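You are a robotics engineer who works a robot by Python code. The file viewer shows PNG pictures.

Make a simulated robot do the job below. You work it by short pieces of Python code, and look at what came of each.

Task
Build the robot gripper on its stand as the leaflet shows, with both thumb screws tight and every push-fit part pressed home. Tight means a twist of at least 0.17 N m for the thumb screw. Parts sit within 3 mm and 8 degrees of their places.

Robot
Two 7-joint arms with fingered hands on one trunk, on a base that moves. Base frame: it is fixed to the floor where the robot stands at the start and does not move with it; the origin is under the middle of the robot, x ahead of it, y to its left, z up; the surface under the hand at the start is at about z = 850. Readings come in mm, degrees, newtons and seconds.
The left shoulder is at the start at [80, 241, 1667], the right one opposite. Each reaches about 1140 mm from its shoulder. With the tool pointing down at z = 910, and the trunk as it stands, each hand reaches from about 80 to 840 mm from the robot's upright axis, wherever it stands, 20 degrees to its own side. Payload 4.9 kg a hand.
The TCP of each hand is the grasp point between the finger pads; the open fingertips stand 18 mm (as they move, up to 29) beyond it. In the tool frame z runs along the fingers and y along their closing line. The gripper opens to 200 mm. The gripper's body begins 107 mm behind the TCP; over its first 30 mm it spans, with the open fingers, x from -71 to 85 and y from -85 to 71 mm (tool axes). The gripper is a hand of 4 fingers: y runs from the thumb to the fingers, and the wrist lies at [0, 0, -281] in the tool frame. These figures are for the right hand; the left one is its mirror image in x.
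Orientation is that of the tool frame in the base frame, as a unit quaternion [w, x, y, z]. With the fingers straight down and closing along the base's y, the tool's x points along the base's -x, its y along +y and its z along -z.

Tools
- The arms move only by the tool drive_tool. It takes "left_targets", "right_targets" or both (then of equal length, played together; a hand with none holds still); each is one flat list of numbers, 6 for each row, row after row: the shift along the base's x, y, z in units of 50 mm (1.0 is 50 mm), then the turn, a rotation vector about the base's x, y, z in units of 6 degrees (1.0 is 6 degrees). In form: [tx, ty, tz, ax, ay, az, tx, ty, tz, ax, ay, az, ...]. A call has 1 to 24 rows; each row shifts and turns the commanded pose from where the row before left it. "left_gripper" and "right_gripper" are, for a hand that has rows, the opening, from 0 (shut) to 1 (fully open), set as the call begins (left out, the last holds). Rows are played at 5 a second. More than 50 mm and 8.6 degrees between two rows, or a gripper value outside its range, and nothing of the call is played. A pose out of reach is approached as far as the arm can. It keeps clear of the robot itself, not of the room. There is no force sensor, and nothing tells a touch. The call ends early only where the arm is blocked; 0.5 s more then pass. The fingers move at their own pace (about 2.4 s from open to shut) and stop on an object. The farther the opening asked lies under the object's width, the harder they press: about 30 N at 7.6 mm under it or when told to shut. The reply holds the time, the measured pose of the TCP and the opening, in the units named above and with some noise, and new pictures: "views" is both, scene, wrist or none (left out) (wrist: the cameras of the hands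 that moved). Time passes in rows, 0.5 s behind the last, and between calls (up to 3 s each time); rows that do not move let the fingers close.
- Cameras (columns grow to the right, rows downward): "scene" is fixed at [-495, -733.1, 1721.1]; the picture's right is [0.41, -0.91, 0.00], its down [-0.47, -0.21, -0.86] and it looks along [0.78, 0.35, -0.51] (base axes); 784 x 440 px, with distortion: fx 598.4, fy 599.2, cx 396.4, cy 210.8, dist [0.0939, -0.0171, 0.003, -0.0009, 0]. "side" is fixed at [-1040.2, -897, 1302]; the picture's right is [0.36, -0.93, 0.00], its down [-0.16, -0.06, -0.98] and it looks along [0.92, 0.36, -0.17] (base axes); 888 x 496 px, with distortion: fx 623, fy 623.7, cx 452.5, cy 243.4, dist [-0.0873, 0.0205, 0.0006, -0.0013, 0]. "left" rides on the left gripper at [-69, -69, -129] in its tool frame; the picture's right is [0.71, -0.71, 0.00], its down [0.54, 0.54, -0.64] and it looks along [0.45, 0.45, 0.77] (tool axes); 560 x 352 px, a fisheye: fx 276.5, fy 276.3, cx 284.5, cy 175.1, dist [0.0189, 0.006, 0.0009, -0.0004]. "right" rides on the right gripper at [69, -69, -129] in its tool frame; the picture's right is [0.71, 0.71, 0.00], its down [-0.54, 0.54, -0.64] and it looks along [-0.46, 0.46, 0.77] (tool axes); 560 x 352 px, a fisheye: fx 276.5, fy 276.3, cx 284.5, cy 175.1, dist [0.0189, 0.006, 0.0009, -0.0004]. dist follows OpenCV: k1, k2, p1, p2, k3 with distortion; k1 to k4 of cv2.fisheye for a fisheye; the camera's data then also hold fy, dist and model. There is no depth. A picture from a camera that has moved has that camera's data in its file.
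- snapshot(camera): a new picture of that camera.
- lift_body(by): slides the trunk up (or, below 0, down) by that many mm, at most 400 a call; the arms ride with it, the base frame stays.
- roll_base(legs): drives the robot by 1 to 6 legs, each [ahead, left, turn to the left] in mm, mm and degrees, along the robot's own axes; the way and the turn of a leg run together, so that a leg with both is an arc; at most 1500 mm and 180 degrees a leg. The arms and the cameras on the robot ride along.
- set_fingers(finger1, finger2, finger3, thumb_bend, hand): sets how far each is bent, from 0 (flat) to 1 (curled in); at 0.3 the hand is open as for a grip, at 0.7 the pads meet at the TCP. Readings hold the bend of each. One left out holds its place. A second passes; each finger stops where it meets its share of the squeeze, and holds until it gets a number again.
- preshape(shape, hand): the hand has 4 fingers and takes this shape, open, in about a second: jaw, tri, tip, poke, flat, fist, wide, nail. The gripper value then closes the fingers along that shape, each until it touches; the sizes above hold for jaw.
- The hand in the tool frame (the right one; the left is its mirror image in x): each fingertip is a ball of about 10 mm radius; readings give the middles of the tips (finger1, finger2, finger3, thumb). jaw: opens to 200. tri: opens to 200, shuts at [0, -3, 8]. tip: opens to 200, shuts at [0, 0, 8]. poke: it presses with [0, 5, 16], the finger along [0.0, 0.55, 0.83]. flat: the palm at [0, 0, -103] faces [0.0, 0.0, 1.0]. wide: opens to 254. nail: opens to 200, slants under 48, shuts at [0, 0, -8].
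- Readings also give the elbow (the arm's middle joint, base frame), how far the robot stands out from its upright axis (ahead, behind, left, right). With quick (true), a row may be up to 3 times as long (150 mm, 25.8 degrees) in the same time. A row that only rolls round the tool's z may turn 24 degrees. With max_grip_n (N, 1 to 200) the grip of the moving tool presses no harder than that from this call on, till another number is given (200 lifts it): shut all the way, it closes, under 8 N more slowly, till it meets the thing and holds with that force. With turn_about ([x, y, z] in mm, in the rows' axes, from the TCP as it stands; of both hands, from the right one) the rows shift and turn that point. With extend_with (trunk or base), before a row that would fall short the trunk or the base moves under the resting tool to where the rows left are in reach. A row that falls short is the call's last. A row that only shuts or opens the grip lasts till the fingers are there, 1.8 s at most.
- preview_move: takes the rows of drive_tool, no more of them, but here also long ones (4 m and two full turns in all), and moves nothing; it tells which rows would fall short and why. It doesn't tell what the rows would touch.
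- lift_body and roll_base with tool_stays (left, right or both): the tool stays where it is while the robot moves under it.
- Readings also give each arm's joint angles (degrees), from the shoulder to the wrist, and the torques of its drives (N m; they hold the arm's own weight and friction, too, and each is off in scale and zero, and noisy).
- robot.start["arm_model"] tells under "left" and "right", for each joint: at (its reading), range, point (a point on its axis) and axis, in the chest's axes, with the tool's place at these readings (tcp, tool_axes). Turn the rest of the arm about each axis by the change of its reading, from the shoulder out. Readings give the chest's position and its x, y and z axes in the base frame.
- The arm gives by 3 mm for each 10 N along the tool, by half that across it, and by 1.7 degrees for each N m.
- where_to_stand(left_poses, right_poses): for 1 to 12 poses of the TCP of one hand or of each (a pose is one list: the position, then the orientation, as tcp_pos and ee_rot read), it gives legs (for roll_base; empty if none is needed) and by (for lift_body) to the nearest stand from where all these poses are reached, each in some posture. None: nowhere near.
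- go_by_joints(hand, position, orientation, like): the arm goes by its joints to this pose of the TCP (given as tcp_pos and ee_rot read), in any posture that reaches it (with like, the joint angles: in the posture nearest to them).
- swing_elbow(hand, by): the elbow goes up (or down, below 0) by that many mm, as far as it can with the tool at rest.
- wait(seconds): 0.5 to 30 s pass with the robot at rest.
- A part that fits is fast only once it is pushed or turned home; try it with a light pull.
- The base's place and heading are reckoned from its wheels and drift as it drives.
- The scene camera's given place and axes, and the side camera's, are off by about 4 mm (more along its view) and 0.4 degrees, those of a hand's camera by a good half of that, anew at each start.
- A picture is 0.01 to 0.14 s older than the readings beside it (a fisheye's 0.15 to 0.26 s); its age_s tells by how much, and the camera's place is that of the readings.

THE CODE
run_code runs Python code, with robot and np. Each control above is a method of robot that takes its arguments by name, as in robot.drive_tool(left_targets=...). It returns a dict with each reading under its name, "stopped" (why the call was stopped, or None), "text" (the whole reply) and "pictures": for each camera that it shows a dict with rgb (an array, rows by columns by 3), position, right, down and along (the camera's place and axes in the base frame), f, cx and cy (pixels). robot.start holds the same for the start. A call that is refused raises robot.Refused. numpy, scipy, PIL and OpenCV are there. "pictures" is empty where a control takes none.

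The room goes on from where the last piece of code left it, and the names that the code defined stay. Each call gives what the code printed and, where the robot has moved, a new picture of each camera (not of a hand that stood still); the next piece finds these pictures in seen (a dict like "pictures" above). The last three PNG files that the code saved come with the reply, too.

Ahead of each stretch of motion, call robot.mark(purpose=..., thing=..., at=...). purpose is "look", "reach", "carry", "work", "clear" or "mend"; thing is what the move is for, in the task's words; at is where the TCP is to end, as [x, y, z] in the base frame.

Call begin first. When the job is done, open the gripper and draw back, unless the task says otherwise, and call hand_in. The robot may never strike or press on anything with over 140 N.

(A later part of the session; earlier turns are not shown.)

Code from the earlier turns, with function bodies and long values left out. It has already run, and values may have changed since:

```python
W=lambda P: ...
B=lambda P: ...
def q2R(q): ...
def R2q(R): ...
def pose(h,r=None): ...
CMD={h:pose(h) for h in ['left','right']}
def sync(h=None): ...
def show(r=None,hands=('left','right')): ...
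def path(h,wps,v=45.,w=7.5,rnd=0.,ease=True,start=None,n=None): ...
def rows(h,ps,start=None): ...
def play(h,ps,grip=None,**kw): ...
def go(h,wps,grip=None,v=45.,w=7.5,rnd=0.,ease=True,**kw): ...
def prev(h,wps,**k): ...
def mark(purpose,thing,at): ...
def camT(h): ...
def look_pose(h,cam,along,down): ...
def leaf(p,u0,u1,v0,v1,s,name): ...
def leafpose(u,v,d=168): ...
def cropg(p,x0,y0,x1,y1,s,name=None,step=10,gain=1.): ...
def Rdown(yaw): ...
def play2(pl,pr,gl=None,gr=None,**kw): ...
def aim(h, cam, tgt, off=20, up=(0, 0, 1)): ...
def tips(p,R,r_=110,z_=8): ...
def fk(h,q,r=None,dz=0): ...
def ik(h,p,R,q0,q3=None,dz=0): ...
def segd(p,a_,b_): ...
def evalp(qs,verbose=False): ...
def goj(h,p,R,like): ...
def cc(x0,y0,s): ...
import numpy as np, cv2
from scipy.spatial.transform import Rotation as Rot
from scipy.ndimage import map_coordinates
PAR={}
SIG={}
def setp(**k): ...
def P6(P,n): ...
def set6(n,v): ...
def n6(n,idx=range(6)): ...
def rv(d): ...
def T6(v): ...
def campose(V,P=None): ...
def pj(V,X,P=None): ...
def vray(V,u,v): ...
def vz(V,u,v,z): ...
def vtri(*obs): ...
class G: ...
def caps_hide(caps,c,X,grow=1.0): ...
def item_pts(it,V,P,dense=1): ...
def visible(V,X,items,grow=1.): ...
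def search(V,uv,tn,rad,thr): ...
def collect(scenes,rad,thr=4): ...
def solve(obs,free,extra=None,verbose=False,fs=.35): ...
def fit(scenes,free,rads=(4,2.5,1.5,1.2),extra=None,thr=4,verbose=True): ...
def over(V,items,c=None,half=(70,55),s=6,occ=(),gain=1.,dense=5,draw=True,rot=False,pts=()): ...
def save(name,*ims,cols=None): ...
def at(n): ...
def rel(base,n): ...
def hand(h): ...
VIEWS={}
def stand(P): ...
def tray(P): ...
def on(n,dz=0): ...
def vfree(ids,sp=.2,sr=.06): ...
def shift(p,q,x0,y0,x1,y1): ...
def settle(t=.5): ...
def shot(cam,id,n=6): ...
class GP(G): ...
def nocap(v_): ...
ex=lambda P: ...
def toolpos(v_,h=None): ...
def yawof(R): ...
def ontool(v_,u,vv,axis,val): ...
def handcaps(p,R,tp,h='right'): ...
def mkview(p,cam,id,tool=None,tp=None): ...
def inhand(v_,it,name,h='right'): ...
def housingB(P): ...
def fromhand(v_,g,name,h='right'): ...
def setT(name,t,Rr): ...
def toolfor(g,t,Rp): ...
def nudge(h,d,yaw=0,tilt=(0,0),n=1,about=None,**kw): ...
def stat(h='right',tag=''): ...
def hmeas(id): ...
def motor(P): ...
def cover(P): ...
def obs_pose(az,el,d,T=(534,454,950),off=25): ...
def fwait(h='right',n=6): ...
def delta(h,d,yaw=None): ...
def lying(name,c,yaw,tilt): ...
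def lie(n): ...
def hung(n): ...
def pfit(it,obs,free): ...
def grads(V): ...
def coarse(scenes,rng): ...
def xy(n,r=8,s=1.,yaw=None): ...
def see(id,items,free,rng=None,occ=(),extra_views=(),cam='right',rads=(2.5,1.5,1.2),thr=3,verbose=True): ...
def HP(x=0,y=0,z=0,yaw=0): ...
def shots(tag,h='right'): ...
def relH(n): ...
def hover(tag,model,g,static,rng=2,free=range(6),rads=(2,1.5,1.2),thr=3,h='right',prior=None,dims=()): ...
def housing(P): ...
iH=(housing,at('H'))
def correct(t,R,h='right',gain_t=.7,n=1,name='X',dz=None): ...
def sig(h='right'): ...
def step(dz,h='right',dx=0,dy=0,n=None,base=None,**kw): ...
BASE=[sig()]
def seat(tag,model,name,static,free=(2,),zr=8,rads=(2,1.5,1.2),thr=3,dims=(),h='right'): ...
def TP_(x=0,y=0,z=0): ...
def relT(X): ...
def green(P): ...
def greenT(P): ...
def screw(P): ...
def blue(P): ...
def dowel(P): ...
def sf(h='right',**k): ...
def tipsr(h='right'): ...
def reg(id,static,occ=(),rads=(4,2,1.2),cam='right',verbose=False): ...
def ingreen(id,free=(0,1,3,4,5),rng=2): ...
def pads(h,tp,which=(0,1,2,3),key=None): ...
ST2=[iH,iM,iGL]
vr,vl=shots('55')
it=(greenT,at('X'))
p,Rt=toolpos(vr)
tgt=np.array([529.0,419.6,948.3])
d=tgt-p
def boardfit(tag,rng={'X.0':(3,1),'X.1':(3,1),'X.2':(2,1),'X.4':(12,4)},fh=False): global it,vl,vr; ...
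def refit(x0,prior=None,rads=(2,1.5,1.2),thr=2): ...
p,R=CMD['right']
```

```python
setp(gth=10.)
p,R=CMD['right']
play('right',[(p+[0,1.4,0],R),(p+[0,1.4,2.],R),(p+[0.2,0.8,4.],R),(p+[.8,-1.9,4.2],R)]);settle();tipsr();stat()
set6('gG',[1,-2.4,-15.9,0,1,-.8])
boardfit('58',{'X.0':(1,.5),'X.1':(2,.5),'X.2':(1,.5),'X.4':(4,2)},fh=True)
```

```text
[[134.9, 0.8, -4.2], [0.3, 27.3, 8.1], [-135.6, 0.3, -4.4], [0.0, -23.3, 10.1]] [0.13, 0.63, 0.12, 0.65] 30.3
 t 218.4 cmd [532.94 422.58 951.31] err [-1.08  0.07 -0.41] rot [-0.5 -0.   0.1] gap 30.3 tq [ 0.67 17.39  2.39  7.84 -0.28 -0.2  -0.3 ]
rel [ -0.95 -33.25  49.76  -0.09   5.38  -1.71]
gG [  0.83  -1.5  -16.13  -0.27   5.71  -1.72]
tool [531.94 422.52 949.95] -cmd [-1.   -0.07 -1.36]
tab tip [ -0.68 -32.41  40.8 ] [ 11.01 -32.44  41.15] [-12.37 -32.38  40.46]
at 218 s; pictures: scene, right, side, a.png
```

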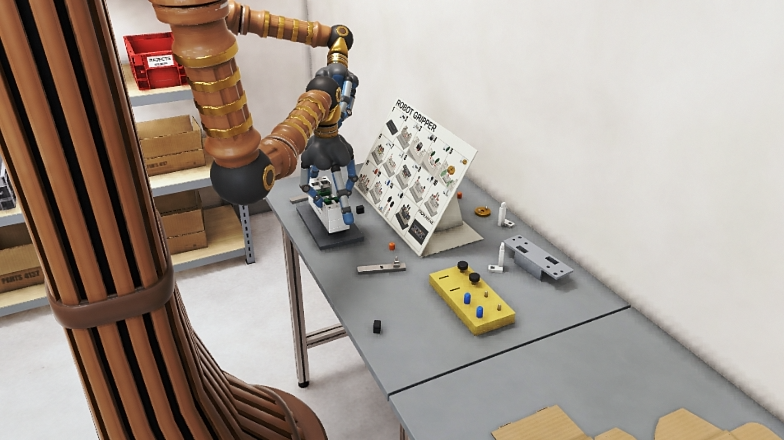

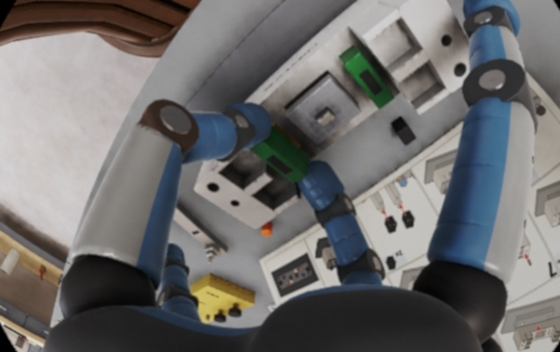

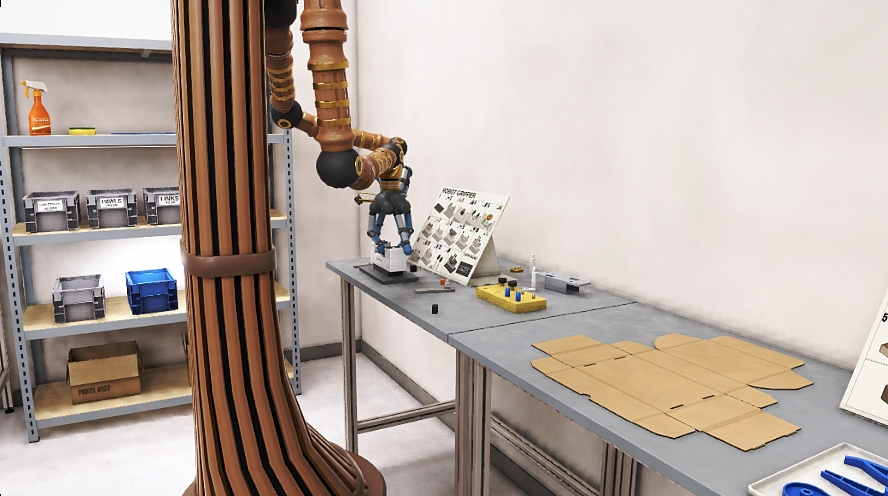

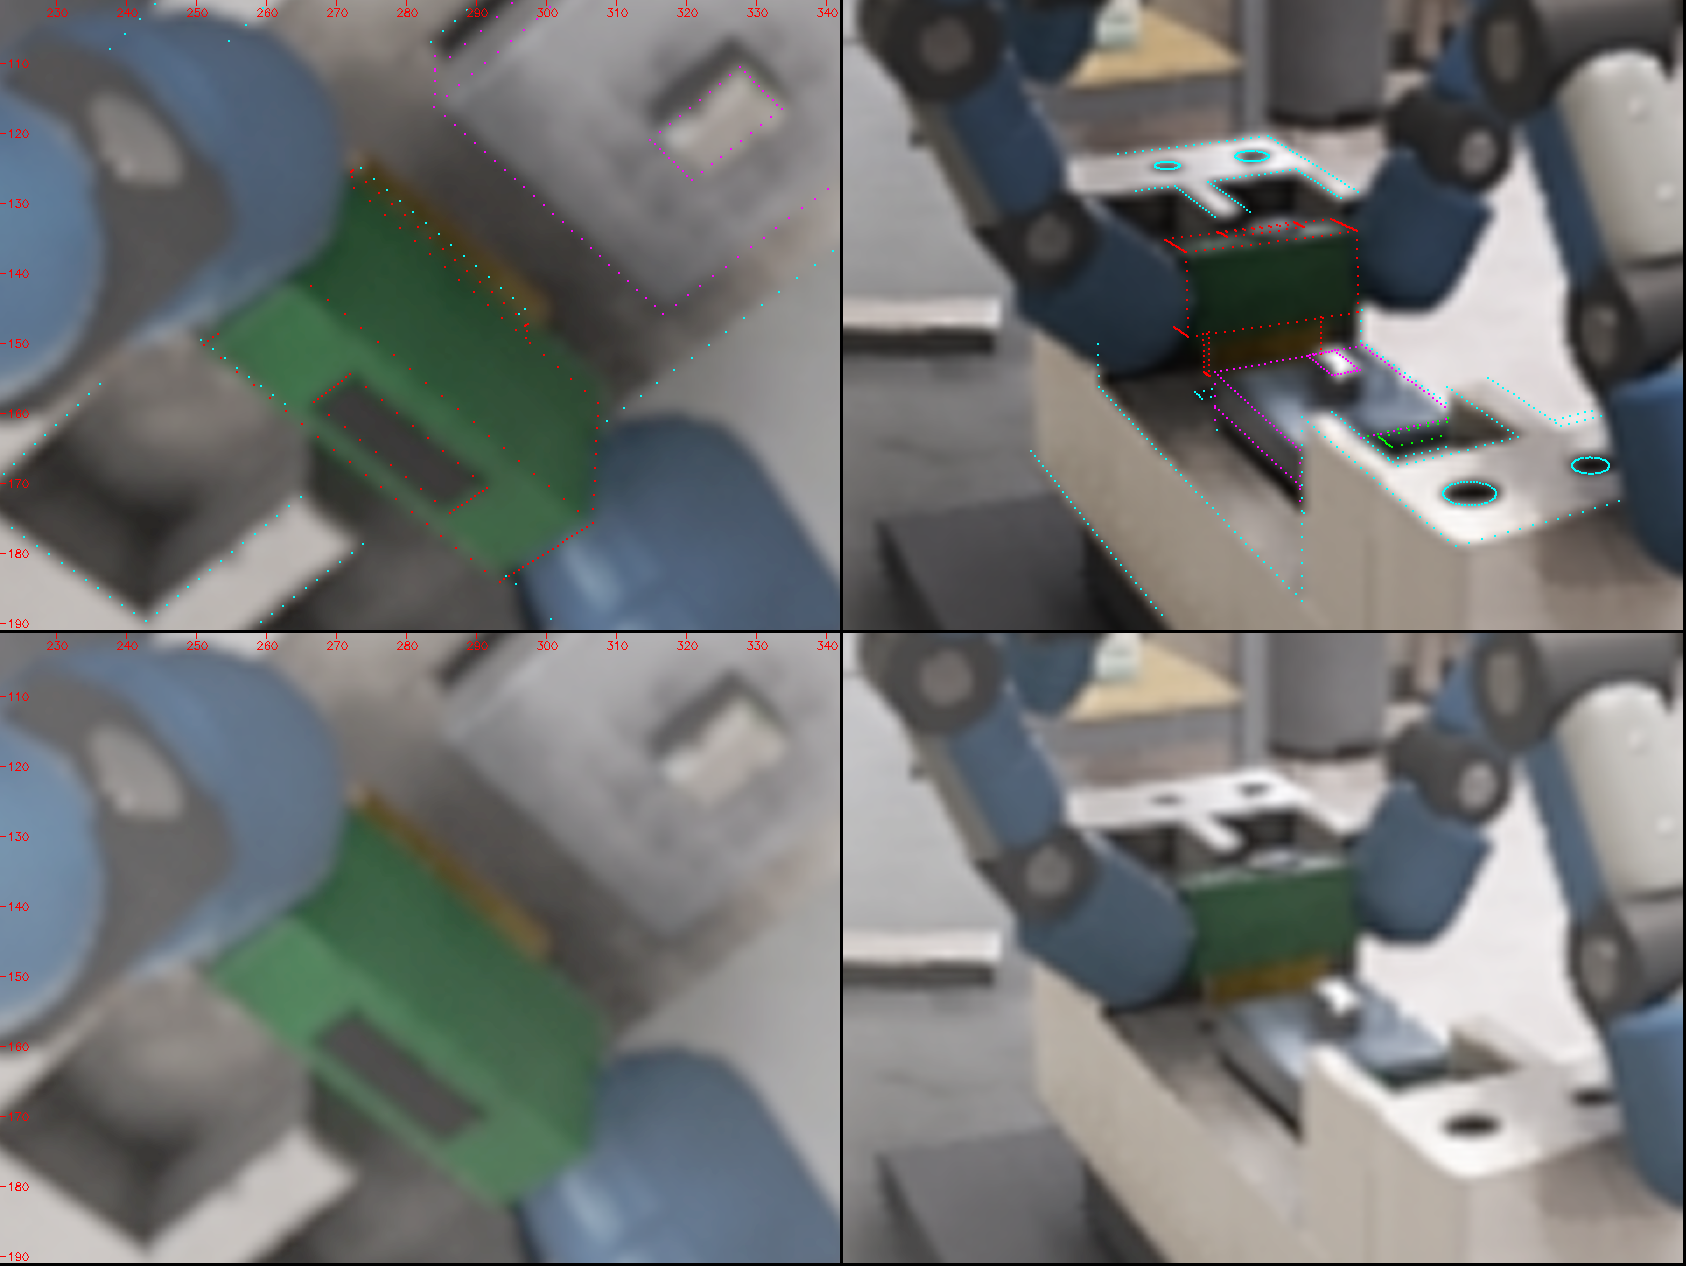

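```python
for k,x0 in {'55':[-4.36,-34.08,45.02,.74,18.19,-.47],'56':[-2.56,-34.27,45.21,1.44,17.59,-1.05],'57':[-1,-31.5,46,0,7,-1],'58':[-1,-32.7,49.5,0,10,-1]}.items(): set6('g'+k,x0)
sc=[]
for k in['55','56','57','58']:
    i_=(greenT,rel(at('H'),'g'+k));sc+=[(VIEWS['R'+k],[i_],ST2),(VIEWS['L'+k],[i_],ST2)]
fit(sc,sum([n6('g'+k) for k in['55','56','57','58']],[])+['gl','gw','gh','gtl','gth','gcl','gcw','gcz'],rads=(2,1.5,1.2),thr=2)
for k in['55','56','57','58']:
    t,R=T6(P6(PAR,'g'+k));print(k,P6(PAR,'g'+k),'tab tip',t+R@[0,0,-PAR['gth']])
i_=sc[-1][1][0]
save('a.png',over(vr,[i_],half=(45,40),s=9,gain=2,occ=ST2),over(vl,[i_],half=(45,40),s=9,rot=True,gain=1.5,occ=ST2),over(VIEWS['R55'],sc[0][1],half=(45,40),s=9,gain=2,occ=ST2),over(VIEWS['L55'],sc[0][1],half=(45,40),s=9,rot=True,gain=1.5,occ=ST2),cols=2)
```

```text
g55.0=-4.05(0.20) g55.1=-33.56(0.31) g55.2=45.01(0.27) g55.3=-0.59(1.41) g55.4=20.01(1.11) g55.5=-1.41(0.50) g56.0=-2.62(0.20) g56.1=-34.19(0.32) g56.2=44.77(0.27) g56.3=0.79(1.46) g56.4=17.98(1.24) g56.5=-1.04(0.70) g57.0=-1.04(0.27) g57.1=-31.48(0.24) g57.2=45.60(0.30) g57.3=-0.00(1.15) g57.4=5.61(0.91) g57.5=-0.81(1.01) g58.0=-0.33(0.23) g58.1=-32.90(0.28) g58.2=48.29(0.28) g58.3=-0.32(1.44) g58.4=9.61(1.10) g58.5=-2.02(0.83) gl=17.70(0.14) gw=5.76(0.11) gh=17.06(0.23) gtl=11.92(0.21) gth=7.94(0.38) gcl=7.97(0.13) gcw=3.28(0.21) gcz=1.17(0.15)
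R55:43/0.33 L55:41/0.37 R56:33/0.19 L56:32/0.40 R57:29/0.07 L57:30/0.34 R58:29/0.26 L58:35/0.29
55 [ -4.05 -33.56  45.01  -0.59  20.01  -1.41] tab tip [ -3.86 -30.85  37.56]
56 [ -2.62 -34.19  44.77   0.79  17.98  -1.04] tab tip [ -2.47 -31.74  37.22]
57 [ -1.04 -31.48  45.6   -0.     5.61  -0.81] tab tip [ -0.93 -30.7   37.69]
58 [ -0.33 -32.9   48.29  -0.32   9.61  -2.02] tab tip [ -0.05 -31.57  40.47]
at 218 s; pictures: a.png
```

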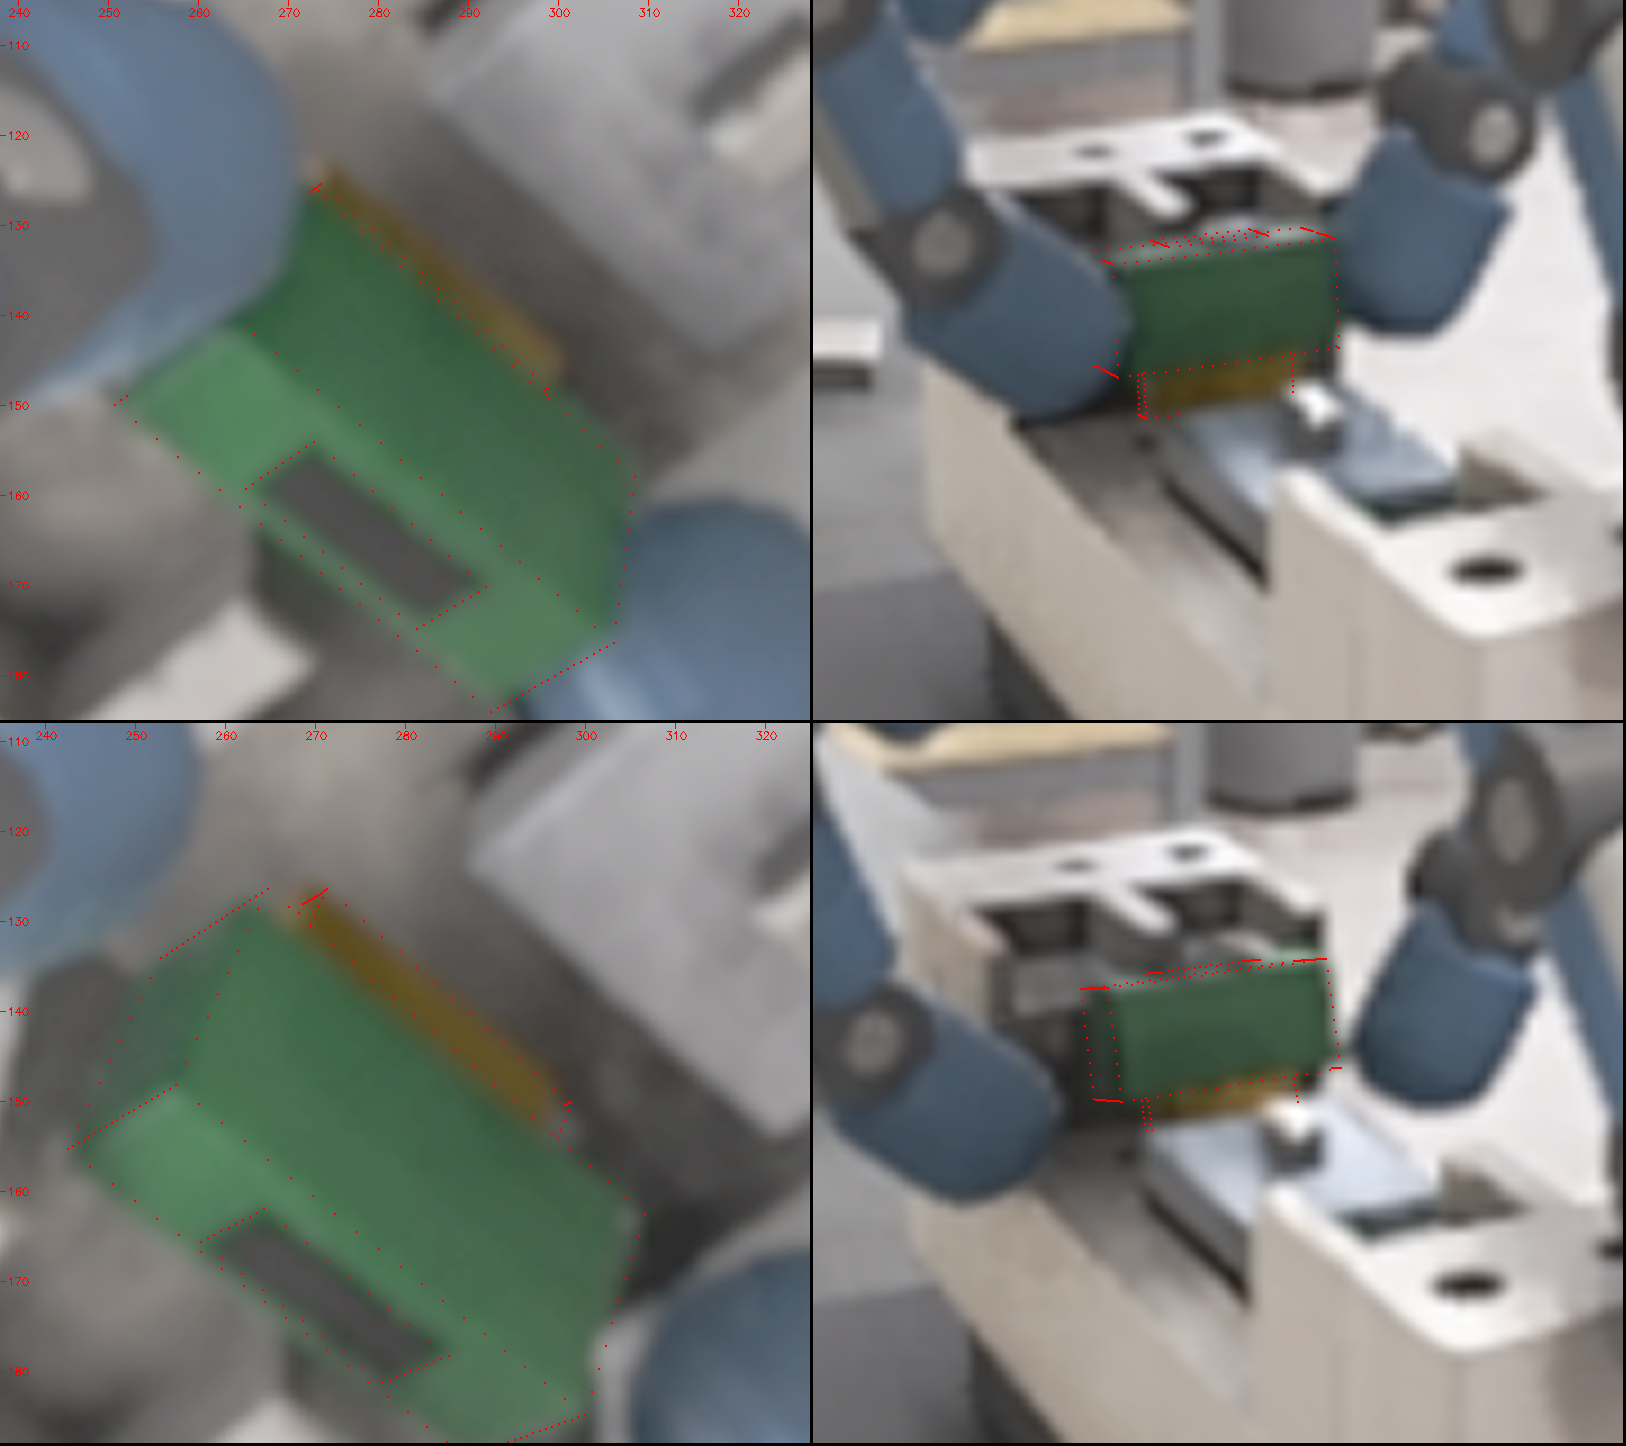

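```python
ims=[]
for k in['R25','R26','R36','R38','R44','R45']:
    v_=VIEWS[k]
    ims.append(over(v_,[iH],c=HP(0,-34,35)[0],half=(30,25),s=9,gain=2,draw=False,pts=[HP(a_,-34+b_,35.2)[0] for a_ in(-12.1,12.1) for b_ in(-1.7,1.7)]))
save('a.png',*ims,cols=3)
ims=[]
for k in['L24','L25','L26','L36','L44','L45']:
    v_=VIEWS[k]
    ims.append(over(v_,[iH],c=HP(0,-34,35)[0],half=(30,25),s=9,gain=2,draw=False,rot=True,pts=[HP(a_,-34+b_,35.2)[0] for a_ in(-12.1,12.1) for b_ in(-1.7,1.7)]))
save('b.png',*ims,cols=3)
```

```text
at 218 s; pictures: a.png, b.png
```

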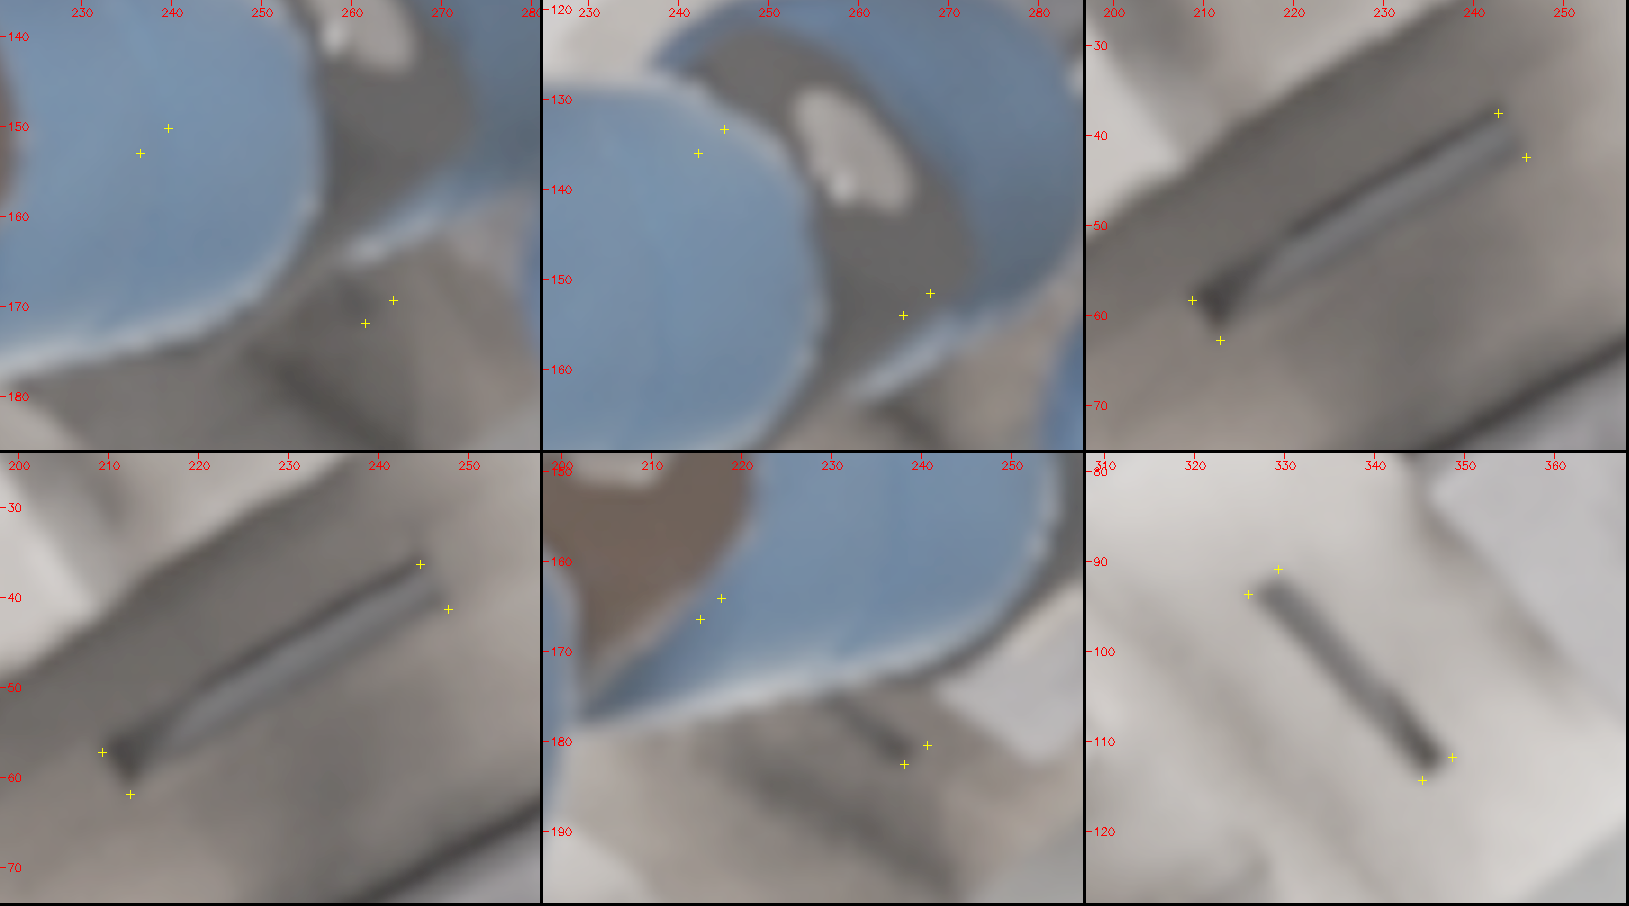

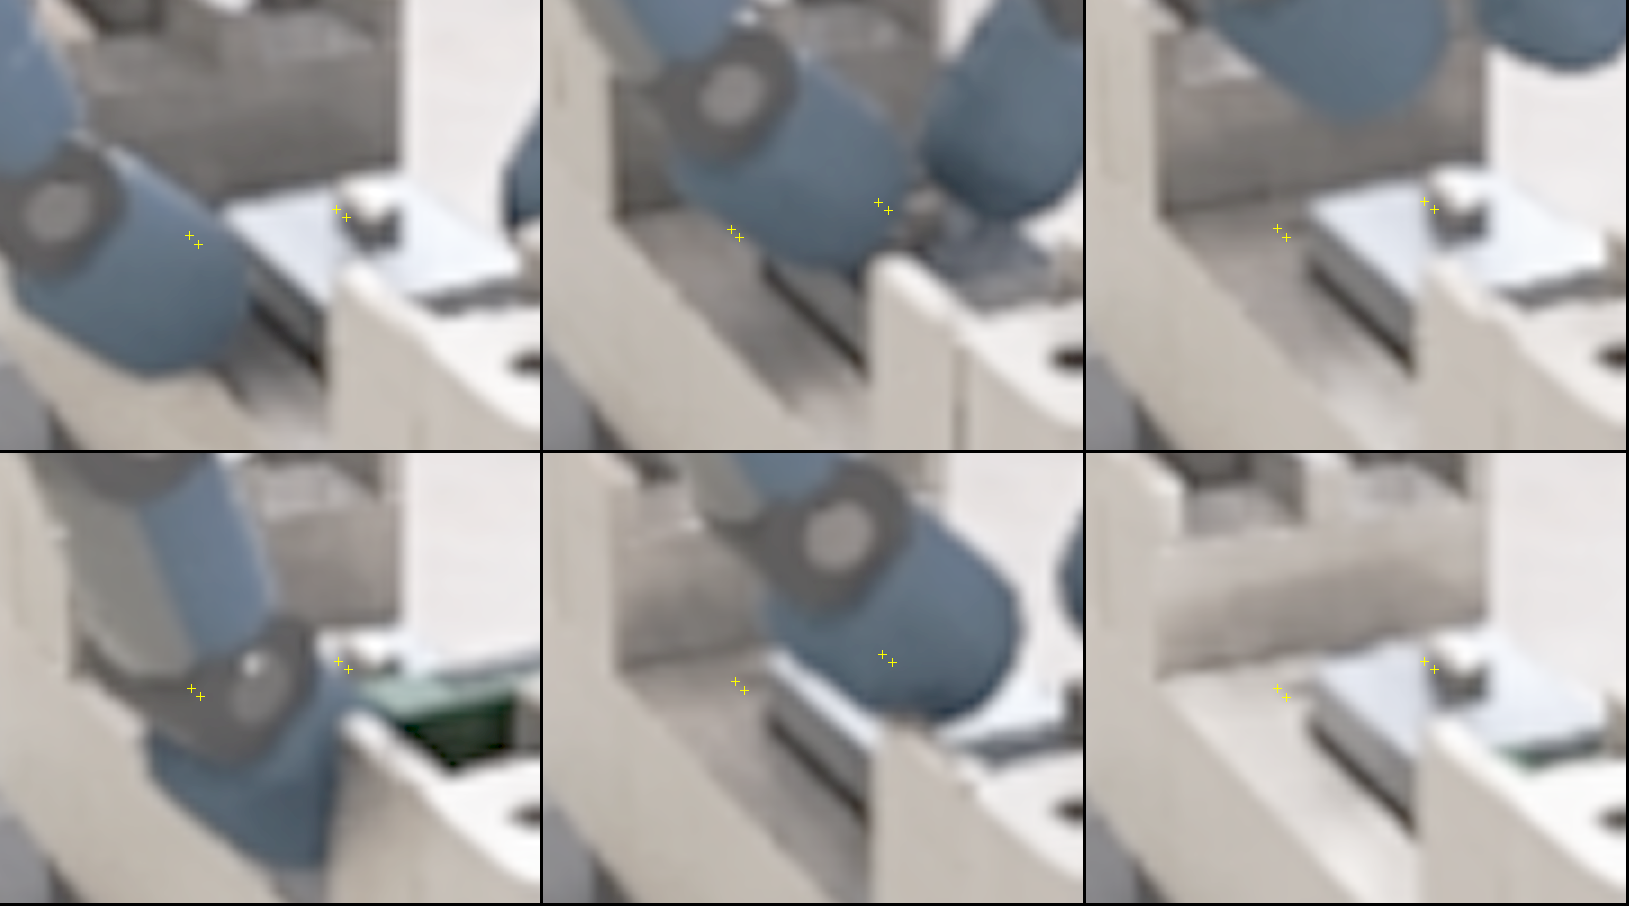

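```python
setp(gth=10,gtw=1.1,gtl=11.3,gl=17.5,gw=5.6,gh=17,gcw=2.6)
for k,x0 in {'55':[-4.05,-33.9,45.02,0,18.5,-1],'56':[-2.56,-34.27,45.,1.44,17.59,-1.05],'57':[-1,-31.3,45.5,0,8,-1],'58':[-.3,-32.6,48.3,0,13,-1]}.items(): set6('g'+k,x0)
def greenT2(P):
    g=green(P)
    for s in(1,-1):
        g.line((-P['gtl'],s*P['gtw'],-P['gth']),(P['gtl'],s*P['gtw'],-P['gth']),8,.12)
        for u in(1,-1): g.line((u*P['gtl'],s*P['gtw'],-P['gth']),(u*P['gtl'],s*P['gtw'],0),3,.2)
    g.solid(-P['gtl'],P['gtl'],-P['gtw'],P['gtw'],-P['gth'],0.5);return g
sc=[]
for k in['55','56','57','58']:
    i_=(greenT2,rel(at('H'),'g'+k));sc+=[(VIEWS['R'+k],[i_],ST2),(VIEWS['L'+k],[i_],ST2)]
fit(sc,sum([n6('g'+k) for k in['55','56','57','58']],[])+['gl','gw','gh','gtl','gcl','gcw','gcz'],rads=(1.5,1.2,1.2),thr=2)
for k in['55','56','57','58']:
    t,R=T6(P6(PAR,'g'+k));print(k,P6(PAR,'g'+k),'tab tip',t+R@[0,0,-PAR['gth']])
i_=sc[-1][1][0]
save('a.png',over(vr,[i_],half=(45,40),s=9,gain=2,occ=ST2),over(vl,[i_],half=(45,40),s=9,rot=True,gain=1.5,occ=ST2),over(VIEWS['R57'],sc[4][1],half=(45,40),s=9,gain=2,occ=ST2),over(VIEWS['R55'],sc[0][1],half=(45,40),s=9,gain=2,occ=ST2),cols=2)
```

```text
g55.0=-4.38(0.18) g55.1=-34.47(0.18) g55.2=44.95(0.28) g55.3=0.34(1.06) g55.4=16.12(0.76) g55.5=-0.85(0.49) g56.0=-2.70(0.21) g56.1=-34.22(0.19) g56.2=44.70(0.29) g56.3=0.45(1.33) g56.4=17.48(0.81) g56.5=-0.78(0.76) g57.0=-1.15(0.27) g57.1=-31.81(0.27) g57.2=45.58(0.31) g57.3=-0.46(1.17) g57.4=3.91(0.93) g57.5=-0.54(0.97) g58.0=-0.15(0.21) g58.1=-32.33(0.21) g58.2=48.24(0.29) g58.3=0.83(1.35) g58.4=11.35(0.82) g58.5=-2.48(0.79) gl=17.61(0.12) gw=5.73(0.12) gh=17.23(0.23) gtl=11.94(0.18) gcl=7.99(0.12) gcw=3.11(0.18) gcz=1.08(0.15)
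R55:49/0.19 L55:44/0.40 R56:38/0.16 L56:33/0.41 R57:33/0.23 L57:29/0.32 R58:35/0.23 L58:33/0.33
55 [ -4.38 -34.47  44.95   0.34  16.12  -0.85] tab tip [ -4.24 -31.7   35.35]
56 [ -2.7  -34.22  44.7    0.45  17.48  -0.78] tab tip [ -2.57 -31.22  35.16]
57 [ -1.15 -31.81  45.58  -0.46   3.91  -0.54] tab tip [ -1.06 -31.13  35.61]
58 [ -0.15 -32.33  48.24   0.83  11.35  -2.48] tab tip [  0.28 -30.36  38.45]
at 218 s; pictures: a.png
```

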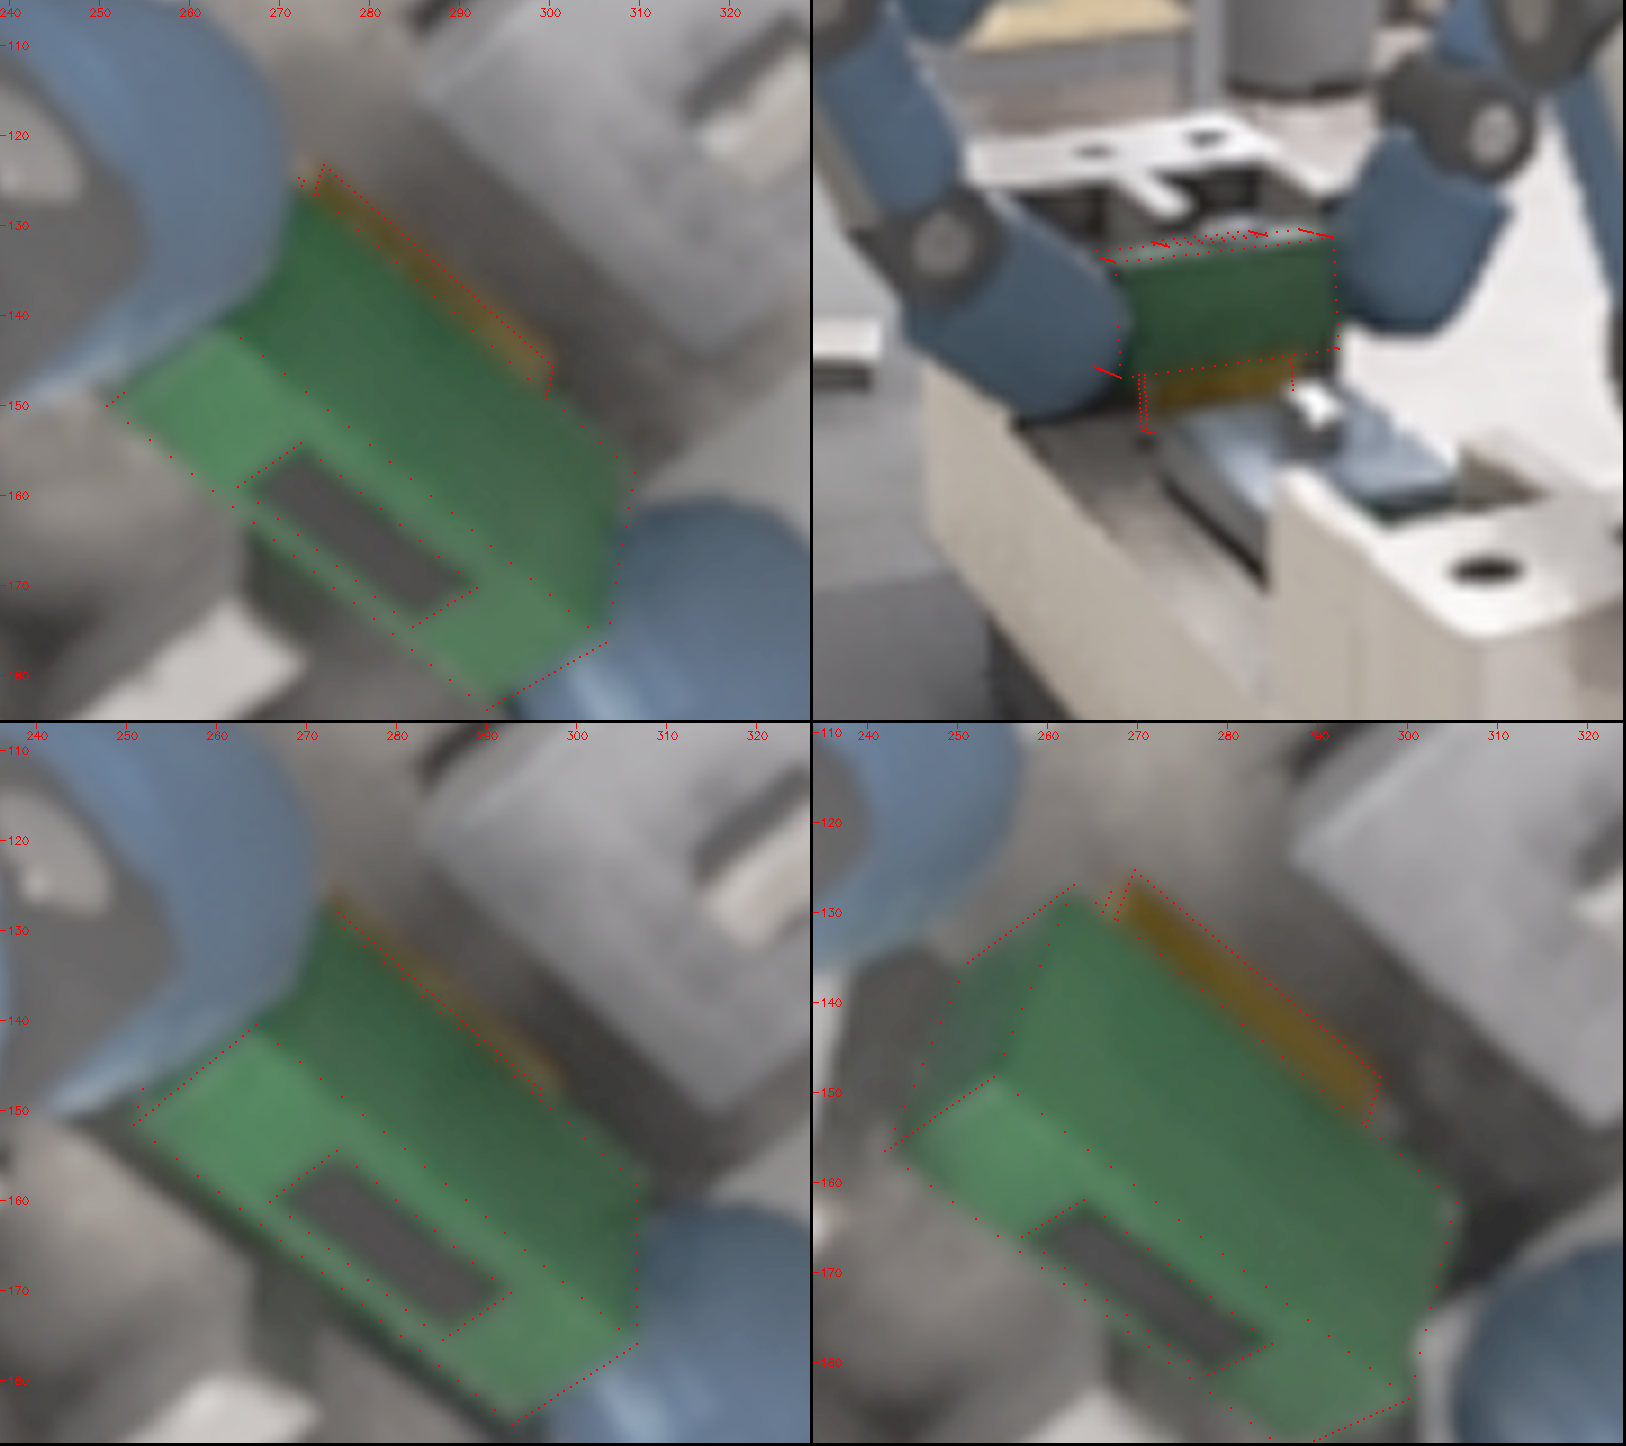

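```python
p,R=CMD['right']
play('right',[(p+[0,0,-3],R),(p+[0,0,-5.],R),(p+[0,1,-5.2],R),(p+[0,3,-5.2],R),(p+[0,4.6,-5.2],R),(p+[0,4.6,-4],R),(p+[0,4.6,-1],R),(p+[0,4.6,.3],R)]);settle()
def bfit(tag,x0=None,rng={'X.0':(1,.5),'X.1':(1.5,.5),'X.2':(1,.5),'X.4':(6,2)}):
    global vr,vl,it
    if tag: vr,vl=shots(tag)
    it=(greenT2,at('X'));vf=vfree([vr['id'],vl['id']],1.5,.15);fromhand(vr,'gG','X')
    fit([(vr,ST2,[it]),(vl,ST2,[it])],vf,rads=(3.5,1.5,1.2),verbose=False);fromhand(vr,'gG','X')
    if rng: coarse([(vr,[it],ST2),(vl,[it],ST2)],rng)
    for i,s in {3:2,5:2}.items(): SIG['X.%d'%i]=(PAR['X.%d'%i],s)
    fit([(vr,[it],ST2),(vl,[it],ST2)],n6('X'),rads=(1.5,1.2,1.2),thr=2,verbose=False)
    for n in n6('X'): SIG.pop(n,None)
    print('rel',relH('X'));inhand(vr,it,'gG');p,Rt=toolpos(vr);print('tool',p,'-cmd',p-CMD['right'][0])
    t,R=T6(relH('X'));print('tab tip',t+R@[0,0,-10])
    save('a.png',over(vr,[it],occ=ST2,half=(45,40),s=9,gain=1.8),over(vl,[it],occ=ST2,half=(45,40),s=9,rot=True,gain=1.4),over(vr,[it],half=(45,40),s=9,draw=False,gain=2),over(vl,[it],half=(45,40),s=9,rot=True,draw=False,gain=1.5),cols=2)
set6('gG',[1.3,-2.3,-16.5,0,1,-1.5]);bfit('59');tipsr()
```

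```text
rel [ -0.25 -29.44  48.76   0.56   4.95  -1.73]
gG [  1.59  -2.28 -17.52   0.35   5.22  -1.66]
tool [531.89 427.1  950.33] -cmd [-1.05 -0.08 -1.28]
tab tip [  0.05 -28.58  38.8 ]
[[134.9, 0.8, -4.2], [0.3, 27.3, 8.1], [-135.6, 0.3, -4.4], [0.0, -23.3, 10.1]] [0.13, 0.63, 0.12, 0.65] 30.1
at 221 s; pictures: scene, right, side, a.png
```

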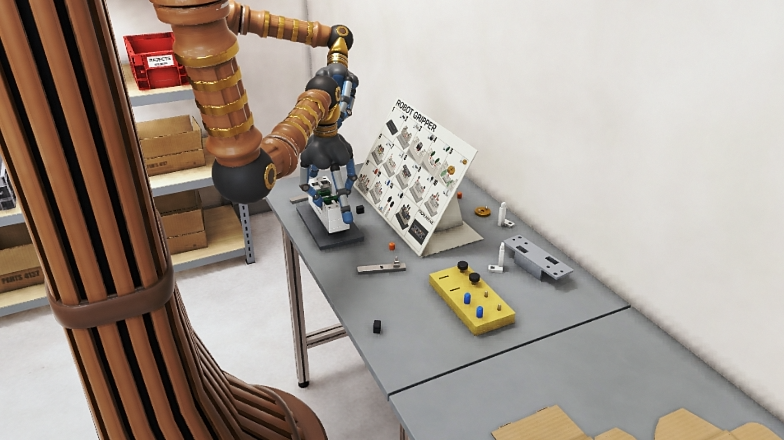

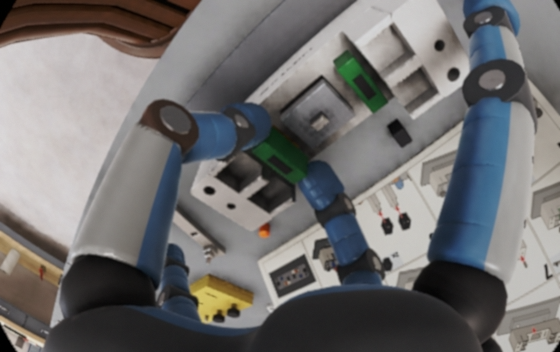

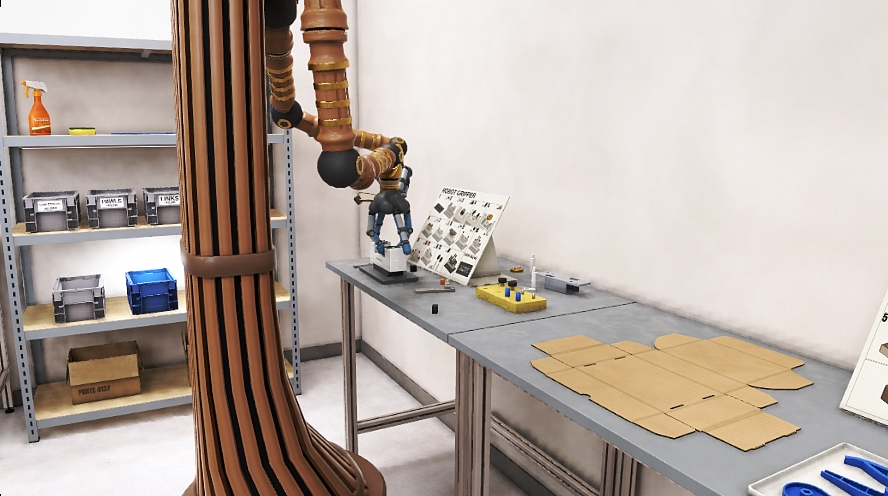

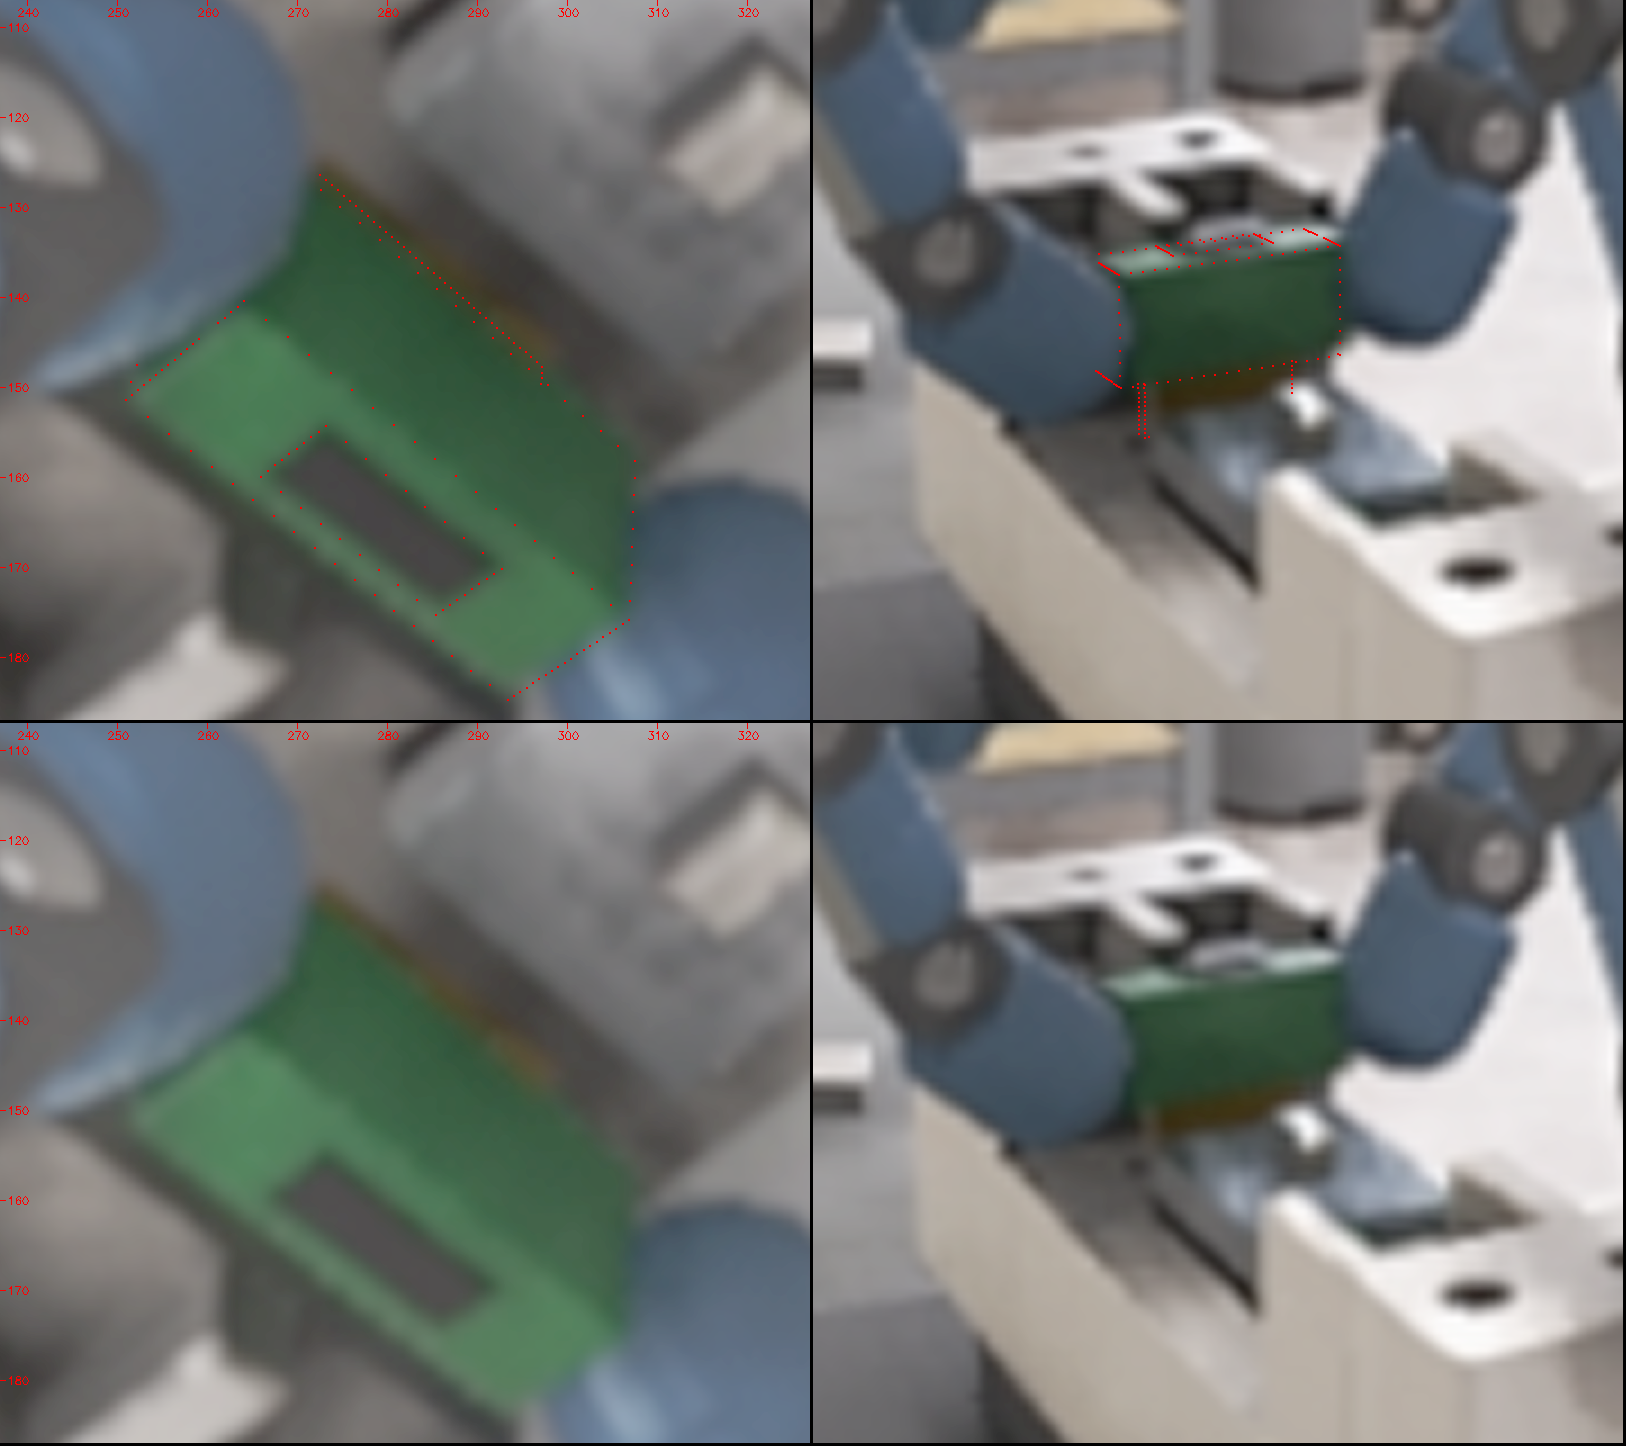

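```python
p,R=CMD['right']
play('right',[(p+[0,-3,0],R),(p+[0,-5.6,-1.],R)]);settle()
bfit('60',rng=None)
def tabedge(v_,z,lo=-38,hi=-26):
    ys=np.arange(lo,hi,.1);xs=np.linspace(-9,9,19);P_=np.array([[HP(x,y,z)[0] for x in xs] for y in ys]);uv=pj(v_,P_);im=v_['rgb'].astype(float)
    pr=np.stack([map_coordinates(im[...,k],[uv[...,1],uv[...,0]],order=3).mean(1) for k in range(3)],1);return ys,pr
ys,pr=tabedge(vr,relH('X')[2]-9.9)
for y,c_ in zip(ys[::4],pr[::4]): print('%.1f'%y,c_.round(0),round(c_[0]-c_[2],1))
```

```text
rel [ -1.06 -34.05  47.26   1.     4.36  -1.74]
gG [  1.6   -2.37 -17.48   0.83   4.65  -1.71]
tool [531.04 422.59 948.8 ] -cmd [-1.9   1.01 -1.81]
tab tip [ -0.76 -33.29  37.3 ]
-38.0 [17. 39. 21.] -4.5
-37.6 [17. 39. 21.] -4.5
-37.2 [16. 39. 21.] -4.4
-36.8 [16. 38. 20.] -4.3
-36.4 [16. 38. 20.] -4.2
-36.0 [16. 37. 20.] -4.0
-35.6 [15. 36. 19.] -4.0
-35.2 [15. 35. 19.] -3.9
-34.8 [14. 34. 18.] -3.9
-34.4 [14. 34. 18.] -3.7
-34.0 [14. 33. 17.] -2.9
-33.6 [15. 32. 16.] -1.2
-33.2 [17. 31. 15.] 1.1
-32.8 [20. 31. 15.] 4.6
-32.4 [25. 32. 16.] 9.0
-32.0 [30. 32. 16.] 13.7
-31.6 [34. 33. 16.] 17.5
-31.2 [37. 32. 17.] 19.7
-30.8 [37. 31. 17.] 19.7
-30.4 [35. 29. 18.] 17.8
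-30.0 [33. 27. 18.] 14.7
-29.6 [29. 24. 18.] 11.2
-29.2 [27. 23. 19.] 8.0
-28.8 [25. 22. 19.] 5.7
-28.4 [24. 22. 20.] 4.2
-28.0 [24. 23. 21.] 3.3
-27.6 [25. 23. 21.] 3.1
-27.2 [25. 24. 22.] 3.1
-26.8 [26. 24. 23.] 2.9
-26.4 [27. 25. 24.] 3.1
at 222 s; pictures: scene, right, side, a.png
```

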